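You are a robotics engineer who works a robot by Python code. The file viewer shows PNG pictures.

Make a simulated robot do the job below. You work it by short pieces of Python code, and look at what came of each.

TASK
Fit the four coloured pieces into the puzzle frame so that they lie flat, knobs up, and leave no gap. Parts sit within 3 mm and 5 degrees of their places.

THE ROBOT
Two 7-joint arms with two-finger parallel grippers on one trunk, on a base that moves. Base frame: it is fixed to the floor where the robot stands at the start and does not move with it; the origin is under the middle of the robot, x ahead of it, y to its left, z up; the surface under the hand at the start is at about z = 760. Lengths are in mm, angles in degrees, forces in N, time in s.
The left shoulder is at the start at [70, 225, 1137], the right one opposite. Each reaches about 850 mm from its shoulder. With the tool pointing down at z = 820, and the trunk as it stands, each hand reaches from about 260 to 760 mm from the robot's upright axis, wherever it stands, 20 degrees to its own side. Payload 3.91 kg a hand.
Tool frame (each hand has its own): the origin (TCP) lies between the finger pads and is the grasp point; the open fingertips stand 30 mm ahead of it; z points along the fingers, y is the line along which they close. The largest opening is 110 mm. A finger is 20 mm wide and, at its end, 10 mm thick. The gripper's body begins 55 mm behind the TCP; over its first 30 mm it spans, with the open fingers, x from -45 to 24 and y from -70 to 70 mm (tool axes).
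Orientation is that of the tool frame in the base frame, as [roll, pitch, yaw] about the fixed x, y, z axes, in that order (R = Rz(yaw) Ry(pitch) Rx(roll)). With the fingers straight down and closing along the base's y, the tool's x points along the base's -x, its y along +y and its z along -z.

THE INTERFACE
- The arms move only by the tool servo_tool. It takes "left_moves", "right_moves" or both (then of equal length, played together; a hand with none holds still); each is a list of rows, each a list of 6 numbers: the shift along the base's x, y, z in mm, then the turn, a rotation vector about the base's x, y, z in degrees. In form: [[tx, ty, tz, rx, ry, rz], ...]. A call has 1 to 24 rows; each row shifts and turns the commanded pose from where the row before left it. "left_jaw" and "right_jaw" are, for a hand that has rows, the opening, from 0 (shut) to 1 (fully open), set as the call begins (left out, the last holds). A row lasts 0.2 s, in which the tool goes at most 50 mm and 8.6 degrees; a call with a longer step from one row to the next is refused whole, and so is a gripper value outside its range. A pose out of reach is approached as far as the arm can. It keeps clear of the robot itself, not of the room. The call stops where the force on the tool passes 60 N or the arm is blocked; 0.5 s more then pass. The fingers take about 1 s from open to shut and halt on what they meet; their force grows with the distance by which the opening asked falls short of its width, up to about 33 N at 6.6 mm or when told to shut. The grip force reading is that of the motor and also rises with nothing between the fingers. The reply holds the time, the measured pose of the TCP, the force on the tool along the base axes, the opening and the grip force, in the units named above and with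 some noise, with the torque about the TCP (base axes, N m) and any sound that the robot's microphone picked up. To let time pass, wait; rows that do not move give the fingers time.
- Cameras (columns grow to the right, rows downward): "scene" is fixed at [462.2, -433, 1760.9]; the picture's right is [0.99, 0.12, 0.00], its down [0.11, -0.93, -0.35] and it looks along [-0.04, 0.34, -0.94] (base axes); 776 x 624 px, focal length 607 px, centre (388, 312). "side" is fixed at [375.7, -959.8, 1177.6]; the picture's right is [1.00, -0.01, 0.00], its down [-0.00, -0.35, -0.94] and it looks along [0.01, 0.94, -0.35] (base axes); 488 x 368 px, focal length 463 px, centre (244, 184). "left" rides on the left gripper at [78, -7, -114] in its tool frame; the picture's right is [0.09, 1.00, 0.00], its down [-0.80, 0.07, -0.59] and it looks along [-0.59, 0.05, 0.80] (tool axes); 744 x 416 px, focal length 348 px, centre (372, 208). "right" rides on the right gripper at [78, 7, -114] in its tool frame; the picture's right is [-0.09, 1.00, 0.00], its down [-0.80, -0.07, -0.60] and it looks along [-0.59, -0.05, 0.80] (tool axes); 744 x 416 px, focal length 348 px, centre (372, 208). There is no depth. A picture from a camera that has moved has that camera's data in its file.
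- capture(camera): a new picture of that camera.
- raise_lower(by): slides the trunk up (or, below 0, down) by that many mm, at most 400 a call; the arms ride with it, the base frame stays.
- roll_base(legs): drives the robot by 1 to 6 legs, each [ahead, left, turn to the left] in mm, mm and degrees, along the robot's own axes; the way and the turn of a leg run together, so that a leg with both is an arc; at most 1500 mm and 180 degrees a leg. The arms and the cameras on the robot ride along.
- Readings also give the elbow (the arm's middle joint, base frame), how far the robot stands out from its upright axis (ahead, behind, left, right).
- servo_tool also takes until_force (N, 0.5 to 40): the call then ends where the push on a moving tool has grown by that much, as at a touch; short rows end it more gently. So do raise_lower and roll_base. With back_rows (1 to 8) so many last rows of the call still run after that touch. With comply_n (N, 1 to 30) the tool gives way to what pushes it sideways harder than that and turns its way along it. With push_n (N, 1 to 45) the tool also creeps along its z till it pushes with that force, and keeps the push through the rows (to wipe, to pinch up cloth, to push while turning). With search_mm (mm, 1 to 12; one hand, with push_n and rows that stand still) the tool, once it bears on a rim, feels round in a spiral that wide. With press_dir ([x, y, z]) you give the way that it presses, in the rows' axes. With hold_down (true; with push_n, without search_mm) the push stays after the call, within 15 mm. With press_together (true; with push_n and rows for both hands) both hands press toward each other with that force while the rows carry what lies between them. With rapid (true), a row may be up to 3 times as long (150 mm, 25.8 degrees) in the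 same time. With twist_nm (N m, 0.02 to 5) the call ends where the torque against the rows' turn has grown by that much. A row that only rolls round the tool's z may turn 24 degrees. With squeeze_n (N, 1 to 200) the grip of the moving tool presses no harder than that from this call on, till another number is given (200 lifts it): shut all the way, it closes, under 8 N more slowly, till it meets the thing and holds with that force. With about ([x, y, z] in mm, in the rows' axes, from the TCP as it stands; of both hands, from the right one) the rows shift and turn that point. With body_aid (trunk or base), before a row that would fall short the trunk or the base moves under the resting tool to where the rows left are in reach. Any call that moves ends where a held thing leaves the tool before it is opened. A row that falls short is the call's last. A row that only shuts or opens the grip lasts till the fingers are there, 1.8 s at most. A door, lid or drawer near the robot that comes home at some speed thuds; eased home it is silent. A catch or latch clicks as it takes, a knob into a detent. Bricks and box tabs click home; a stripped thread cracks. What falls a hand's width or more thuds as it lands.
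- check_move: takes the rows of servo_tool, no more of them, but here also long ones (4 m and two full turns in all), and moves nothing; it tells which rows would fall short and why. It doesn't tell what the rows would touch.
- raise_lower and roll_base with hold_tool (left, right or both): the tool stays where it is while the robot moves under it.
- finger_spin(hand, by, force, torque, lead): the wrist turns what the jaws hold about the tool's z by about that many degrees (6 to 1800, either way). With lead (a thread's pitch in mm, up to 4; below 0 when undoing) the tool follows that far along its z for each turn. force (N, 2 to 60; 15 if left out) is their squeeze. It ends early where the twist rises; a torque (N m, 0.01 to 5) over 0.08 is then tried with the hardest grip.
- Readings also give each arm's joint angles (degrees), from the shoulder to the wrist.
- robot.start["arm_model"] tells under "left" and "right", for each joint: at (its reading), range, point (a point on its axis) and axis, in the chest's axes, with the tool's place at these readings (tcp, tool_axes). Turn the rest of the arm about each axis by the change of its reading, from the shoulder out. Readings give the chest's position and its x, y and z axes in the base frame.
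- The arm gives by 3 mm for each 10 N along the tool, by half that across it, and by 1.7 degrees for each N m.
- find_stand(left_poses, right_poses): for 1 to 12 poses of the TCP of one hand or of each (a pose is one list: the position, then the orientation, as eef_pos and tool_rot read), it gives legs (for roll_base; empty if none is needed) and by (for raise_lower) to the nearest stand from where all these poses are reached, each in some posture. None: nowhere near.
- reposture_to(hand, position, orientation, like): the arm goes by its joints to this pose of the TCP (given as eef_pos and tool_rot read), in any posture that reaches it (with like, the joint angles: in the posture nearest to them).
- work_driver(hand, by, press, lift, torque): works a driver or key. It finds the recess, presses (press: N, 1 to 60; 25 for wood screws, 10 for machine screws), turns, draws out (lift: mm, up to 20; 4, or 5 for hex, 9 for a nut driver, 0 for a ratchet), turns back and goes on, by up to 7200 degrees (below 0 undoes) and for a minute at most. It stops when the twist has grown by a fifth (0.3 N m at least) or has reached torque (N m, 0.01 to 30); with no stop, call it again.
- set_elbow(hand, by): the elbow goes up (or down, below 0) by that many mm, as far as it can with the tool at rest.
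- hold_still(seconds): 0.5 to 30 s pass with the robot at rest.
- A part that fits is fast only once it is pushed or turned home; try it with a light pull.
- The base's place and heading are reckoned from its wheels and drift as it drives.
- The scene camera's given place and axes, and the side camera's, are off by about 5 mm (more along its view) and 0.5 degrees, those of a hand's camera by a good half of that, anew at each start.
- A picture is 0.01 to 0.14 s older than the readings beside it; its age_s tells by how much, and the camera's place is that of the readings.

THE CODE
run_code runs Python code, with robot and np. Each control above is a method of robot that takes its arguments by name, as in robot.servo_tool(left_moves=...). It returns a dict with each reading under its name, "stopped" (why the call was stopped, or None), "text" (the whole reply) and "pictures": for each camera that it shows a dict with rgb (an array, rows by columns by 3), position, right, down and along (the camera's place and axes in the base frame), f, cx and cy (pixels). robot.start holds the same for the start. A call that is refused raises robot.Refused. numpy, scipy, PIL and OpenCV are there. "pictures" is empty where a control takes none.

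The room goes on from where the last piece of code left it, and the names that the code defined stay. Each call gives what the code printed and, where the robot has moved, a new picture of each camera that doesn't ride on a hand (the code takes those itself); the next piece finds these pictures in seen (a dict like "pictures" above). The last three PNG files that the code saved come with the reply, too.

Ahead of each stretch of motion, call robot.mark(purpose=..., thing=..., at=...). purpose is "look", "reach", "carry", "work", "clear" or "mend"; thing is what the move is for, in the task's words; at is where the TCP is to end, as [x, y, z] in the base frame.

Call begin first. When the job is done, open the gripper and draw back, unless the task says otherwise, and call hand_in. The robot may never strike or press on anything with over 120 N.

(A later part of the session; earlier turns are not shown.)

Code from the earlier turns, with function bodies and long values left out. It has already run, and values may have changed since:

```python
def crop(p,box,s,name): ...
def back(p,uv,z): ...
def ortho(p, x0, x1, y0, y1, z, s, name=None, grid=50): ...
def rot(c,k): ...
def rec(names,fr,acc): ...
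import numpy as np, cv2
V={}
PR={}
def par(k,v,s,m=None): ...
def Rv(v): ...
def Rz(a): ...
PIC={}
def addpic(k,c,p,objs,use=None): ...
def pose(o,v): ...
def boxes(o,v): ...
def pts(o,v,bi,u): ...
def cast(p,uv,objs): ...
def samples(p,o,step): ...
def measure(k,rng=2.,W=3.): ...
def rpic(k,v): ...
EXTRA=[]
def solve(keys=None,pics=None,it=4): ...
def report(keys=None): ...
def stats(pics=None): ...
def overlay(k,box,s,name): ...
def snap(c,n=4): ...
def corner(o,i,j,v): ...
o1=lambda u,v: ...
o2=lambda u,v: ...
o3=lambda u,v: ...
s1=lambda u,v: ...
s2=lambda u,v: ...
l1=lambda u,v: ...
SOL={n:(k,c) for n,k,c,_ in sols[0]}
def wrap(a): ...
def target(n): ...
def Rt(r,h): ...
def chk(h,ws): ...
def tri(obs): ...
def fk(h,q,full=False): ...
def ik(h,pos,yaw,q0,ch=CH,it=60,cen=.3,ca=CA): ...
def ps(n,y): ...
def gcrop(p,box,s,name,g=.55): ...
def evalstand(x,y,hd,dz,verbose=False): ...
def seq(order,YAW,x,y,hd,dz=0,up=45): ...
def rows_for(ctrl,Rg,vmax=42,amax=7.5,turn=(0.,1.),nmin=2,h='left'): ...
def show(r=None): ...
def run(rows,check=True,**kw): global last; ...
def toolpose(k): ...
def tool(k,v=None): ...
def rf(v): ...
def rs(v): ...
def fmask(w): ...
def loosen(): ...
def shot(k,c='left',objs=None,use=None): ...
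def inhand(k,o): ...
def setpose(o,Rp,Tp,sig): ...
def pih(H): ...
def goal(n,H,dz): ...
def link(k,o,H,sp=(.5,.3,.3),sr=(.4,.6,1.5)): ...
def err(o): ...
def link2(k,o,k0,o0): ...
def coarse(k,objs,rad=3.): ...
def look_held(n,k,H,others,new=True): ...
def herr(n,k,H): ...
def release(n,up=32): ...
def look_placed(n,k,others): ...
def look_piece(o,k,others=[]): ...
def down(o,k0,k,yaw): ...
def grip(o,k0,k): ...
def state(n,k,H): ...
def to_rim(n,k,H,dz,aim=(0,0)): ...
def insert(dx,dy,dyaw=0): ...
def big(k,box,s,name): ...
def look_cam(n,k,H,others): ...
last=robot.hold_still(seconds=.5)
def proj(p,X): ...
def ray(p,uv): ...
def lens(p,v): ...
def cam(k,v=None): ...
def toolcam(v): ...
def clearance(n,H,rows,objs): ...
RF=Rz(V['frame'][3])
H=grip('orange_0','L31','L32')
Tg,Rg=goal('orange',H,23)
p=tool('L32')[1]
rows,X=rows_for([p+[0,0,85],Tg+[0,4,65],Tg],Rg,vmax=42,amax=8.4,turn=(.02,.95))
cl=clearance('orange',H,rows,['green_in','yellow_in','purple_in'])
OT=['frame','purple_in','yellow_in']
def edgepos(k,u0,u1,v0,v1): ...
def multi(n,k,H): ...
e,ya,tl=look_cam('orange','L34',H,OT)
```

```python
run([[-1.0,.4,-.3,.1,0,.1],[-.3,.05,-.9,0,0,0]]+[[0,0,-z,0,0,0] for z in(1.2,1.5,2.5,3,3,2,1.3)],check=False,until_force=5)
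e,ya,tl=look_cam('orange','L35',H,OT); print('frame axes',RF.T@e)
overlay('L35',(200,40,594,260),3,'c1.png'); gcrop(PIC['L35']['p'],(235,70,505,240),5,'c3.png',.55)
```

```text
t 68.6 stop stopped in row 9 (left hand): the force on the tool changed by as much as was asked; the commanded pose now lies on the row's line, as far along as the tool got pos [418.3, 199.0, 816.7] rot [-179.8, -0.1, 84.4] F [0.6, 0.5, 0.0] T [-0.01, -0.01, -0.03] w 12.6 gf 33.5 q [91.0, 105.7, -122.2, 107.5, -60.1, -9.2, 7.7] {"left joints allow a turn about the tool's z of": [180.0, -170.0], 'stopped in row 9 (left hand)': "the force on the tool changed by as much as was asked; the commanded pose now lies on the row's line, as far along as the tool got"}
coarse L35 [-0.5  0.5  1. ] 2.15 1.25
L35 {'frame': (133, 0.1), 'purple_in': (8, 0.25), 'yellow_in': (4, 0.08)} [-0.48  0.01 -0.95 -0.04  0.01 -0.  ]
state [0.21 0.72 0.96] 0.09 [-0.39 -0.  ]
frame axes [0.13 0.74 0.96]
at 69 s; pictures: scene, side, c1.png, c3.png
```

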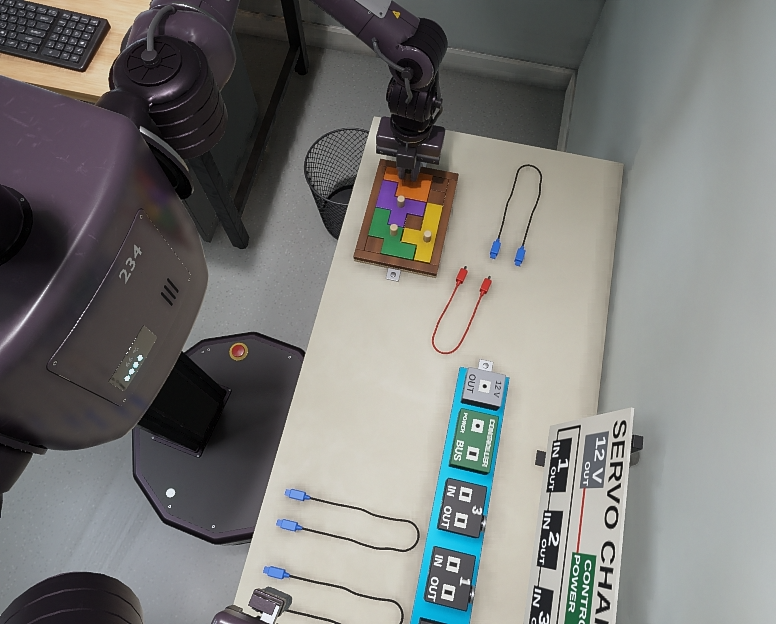

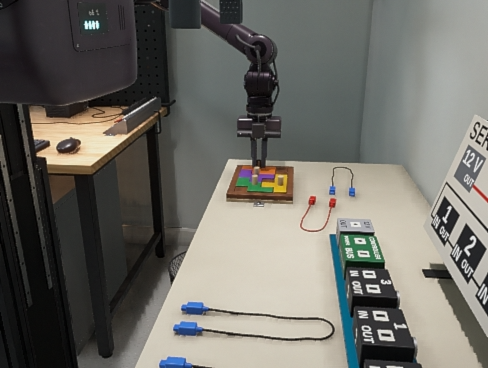

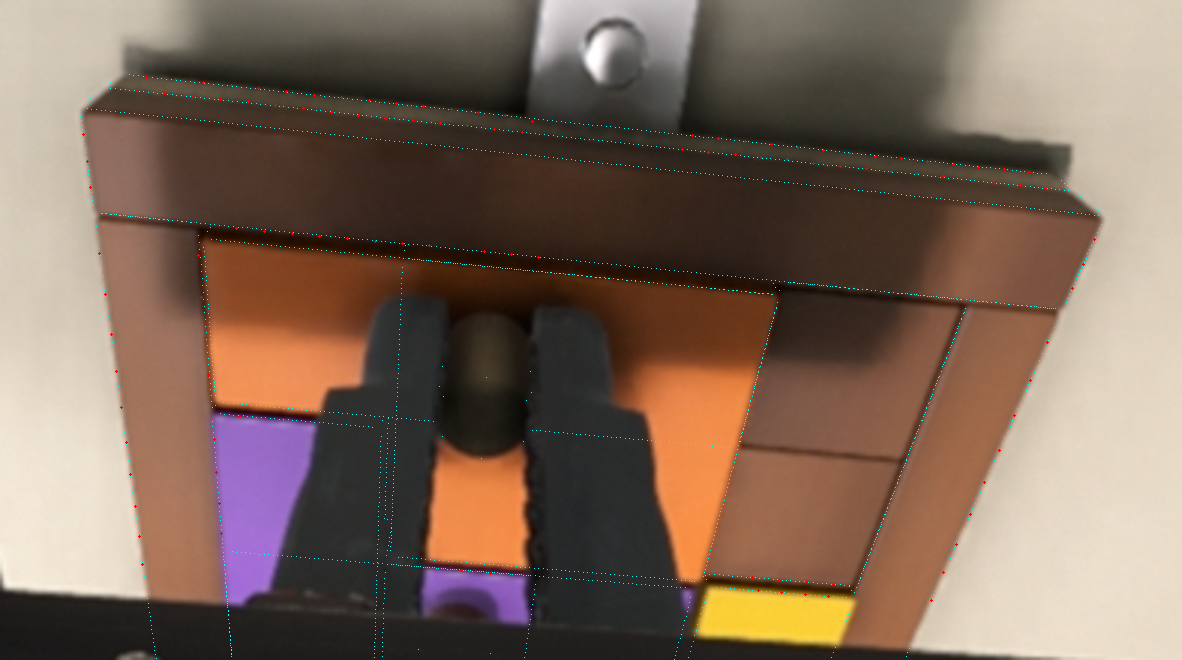

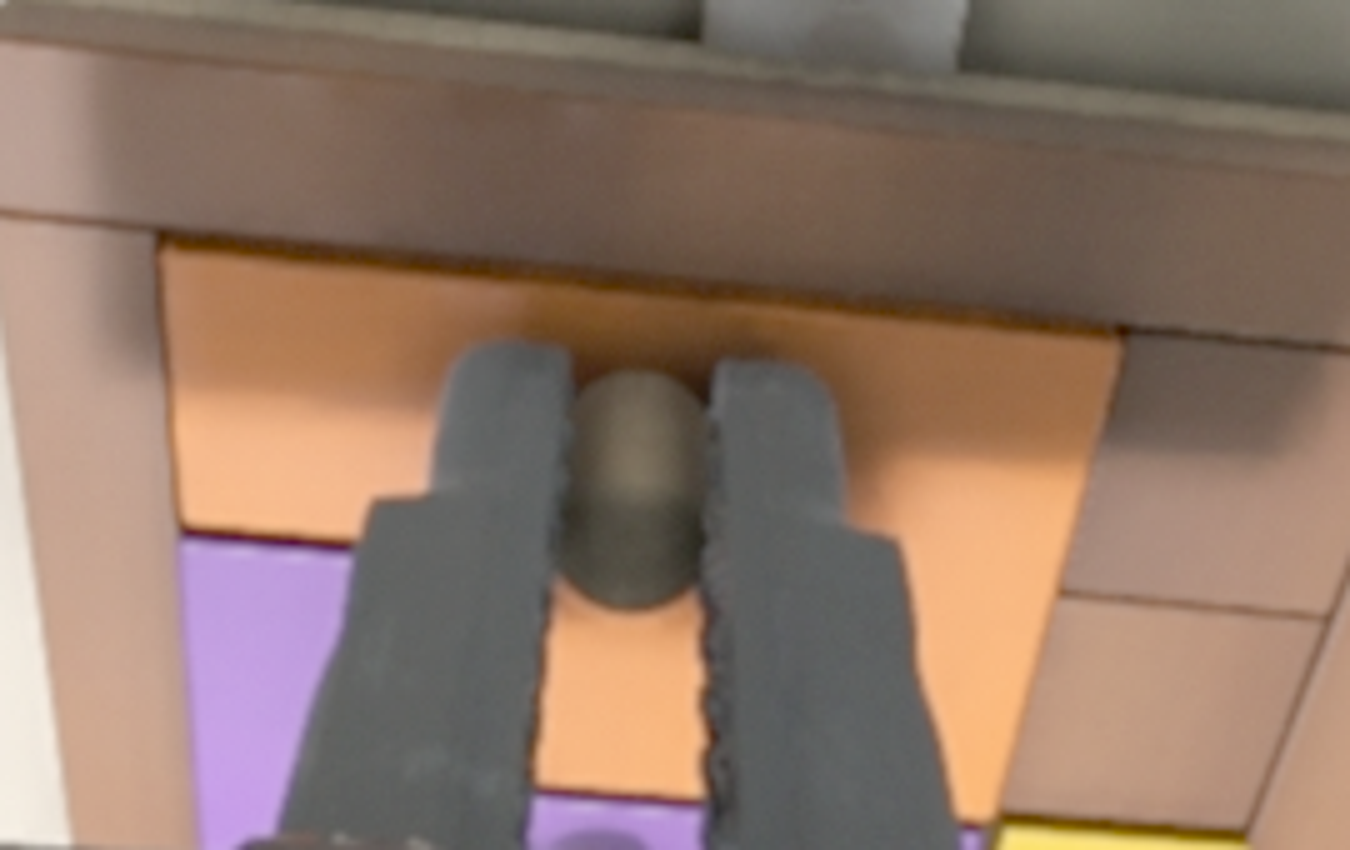

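```python
p=np.array(last['left_eef_pos'])
rows=[[0]*6]*3+[[0,0,12,0,0,0],[0,0,25,0,0,0],[8,3,36,0,0,0],[16,6,32,0,0,0],[16,6,22,0,0,0],[8,3,10,0,0,0]]
robot.mark(purpose='clear',thing='orange piece',at=[float(x) for x in p+np.sum(rows,0)[:3]])
run(rows,left_jaw=.36)
T,a=target('orange'); setpose('orange_in',Rz(a),T,[2,2,.3,2,.2,.2]); INS=[n+'_in' for n in SOL]
for o in INS: PR[o][1][:]=[3,3,2,3,1.5,1.5]
shot('L36'); shot('S36','scene'); shot('D36','side'); coarse('L36',['frame']+INS)
for rng in(1.5,1.2,1.2):
    for k in('L36','S36','D36'): measure(k,rng)
    solve(INS+['n_L36'],['L36','S36','D36'])
stats(['L36','S36','D36'])
for o in INS: err(o)
crop(PIC['S36']['p'],(345,150,470,290),7,'c1.png'); crop(PIC['D36']['p'],(215,150,305,215),12,'c2.png'); crop(PIC['L36']['p'],(130,40,480,260),3,'c3.png')
```

```text
t 71.7 stop None pos [465.3, 217.5, 951.4] rot [-179.7, -0.4, 84.3] F [-0.3, 0.2, -0.4] T [-0.01, -0.01, -0.02] w 39.6 gf 0.0 q [78.6, 105.5, -85.1, 107.1, -83.5, 0.7, 10.2] {"left joints allow a turn about the tool's z of": [180.0, -160.0]}
coarse L36 [0.5 0.5 0. ] 2.46 1.88
L36 {'frame': (225, 0.21), 'orange_in': (62, 0.08), 'green_in': (13, 0.1), 'purple_in': (26, 0.05), 'yellow_in': (51, 0.29)} [-0.19 -1.37  0.34 -0.08  0.06  0.01]
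S36 {'frame': (256, 0.15), 'orange_in': (43, 0.46), 'green_in': (49, 0.24), 'purple_in': (42, 0.12), 'yellow_in': (54, 0.27)} 0
D36 {'frame': (82, 0.17), 'orange_in': (18, 0.13), 'green_in': (23, 0.11), 'purple_in': (17, 0.15), 'yellow_in': (20, 0.33)} 0
orange_in minus target [-0.28  0.33  0.26] yaw 0.17 tilt [-1.29  0.16]
green_in minus target [-0.31 -0.71  0.18] yaw -0.32 tilt [ 0.32 -0.5 ]
purple_in minus target [-1.34 -0.68 -0.17] yaw -0.06 tilt [-0.77  0.24]
yellow_in minus target [0.91 0.32 0.18] yaw -0.17 tilt [-0.59 -0.19]
at 72 s; pictures: scene, side, c1.png, c2.png, c3.png
```

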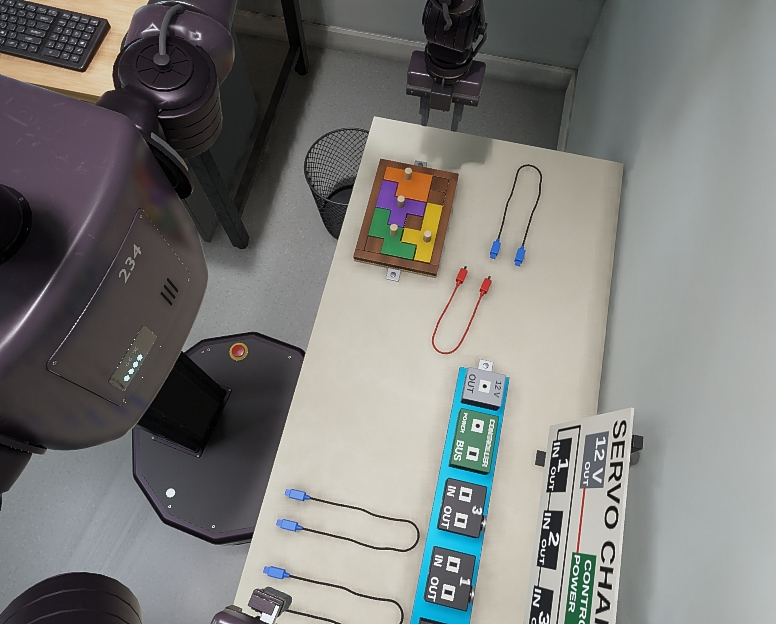

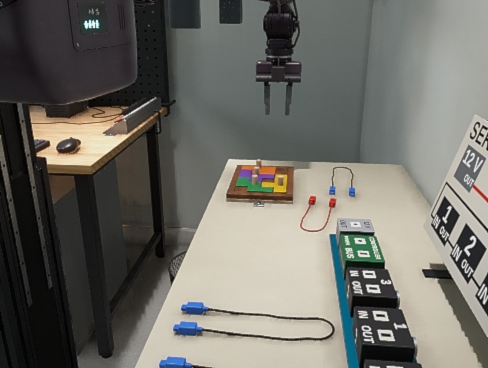

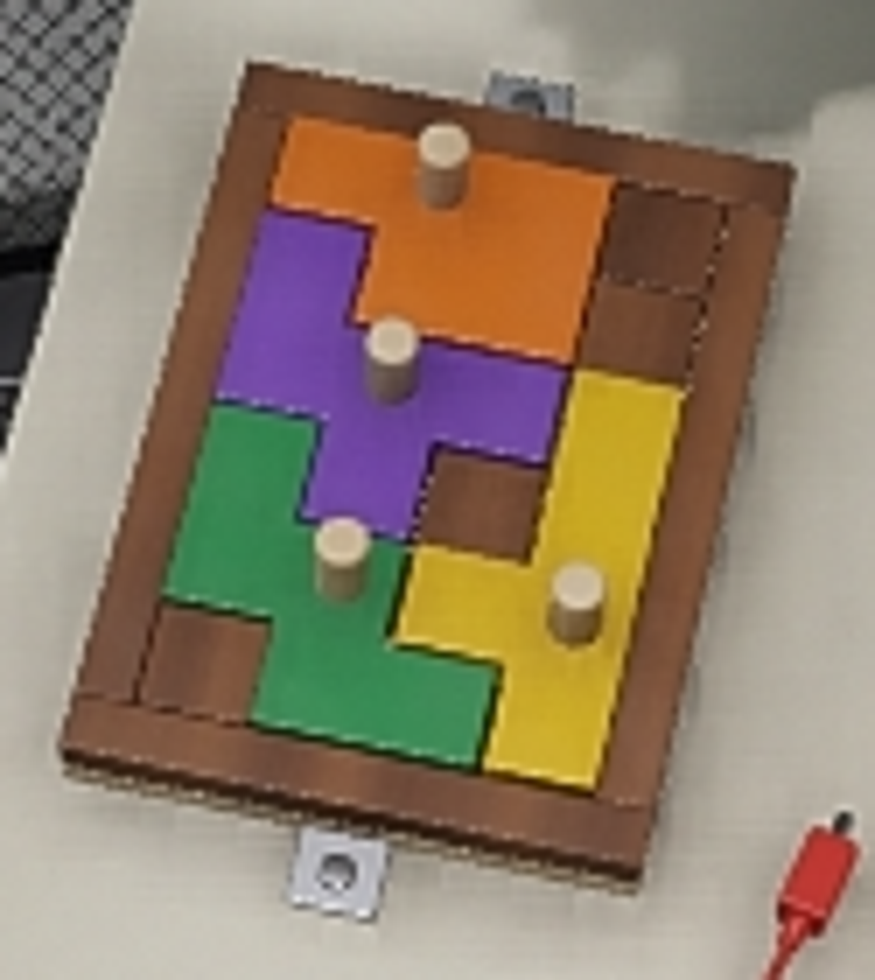

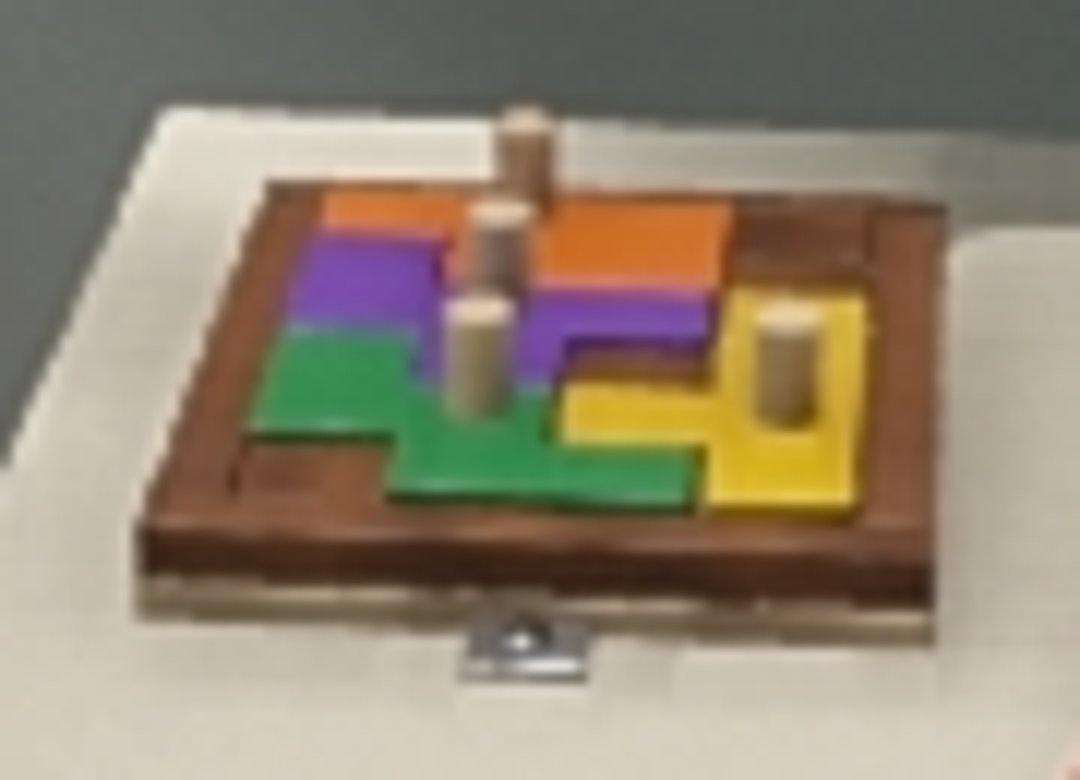

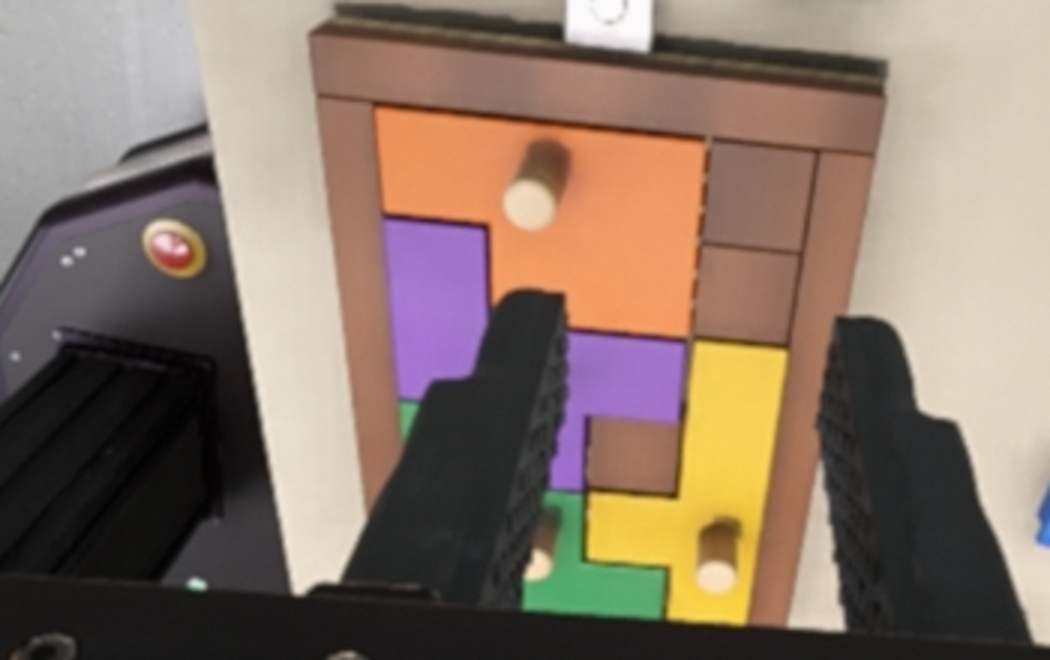

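Request:
hand_in()

```text
Handed in.
```

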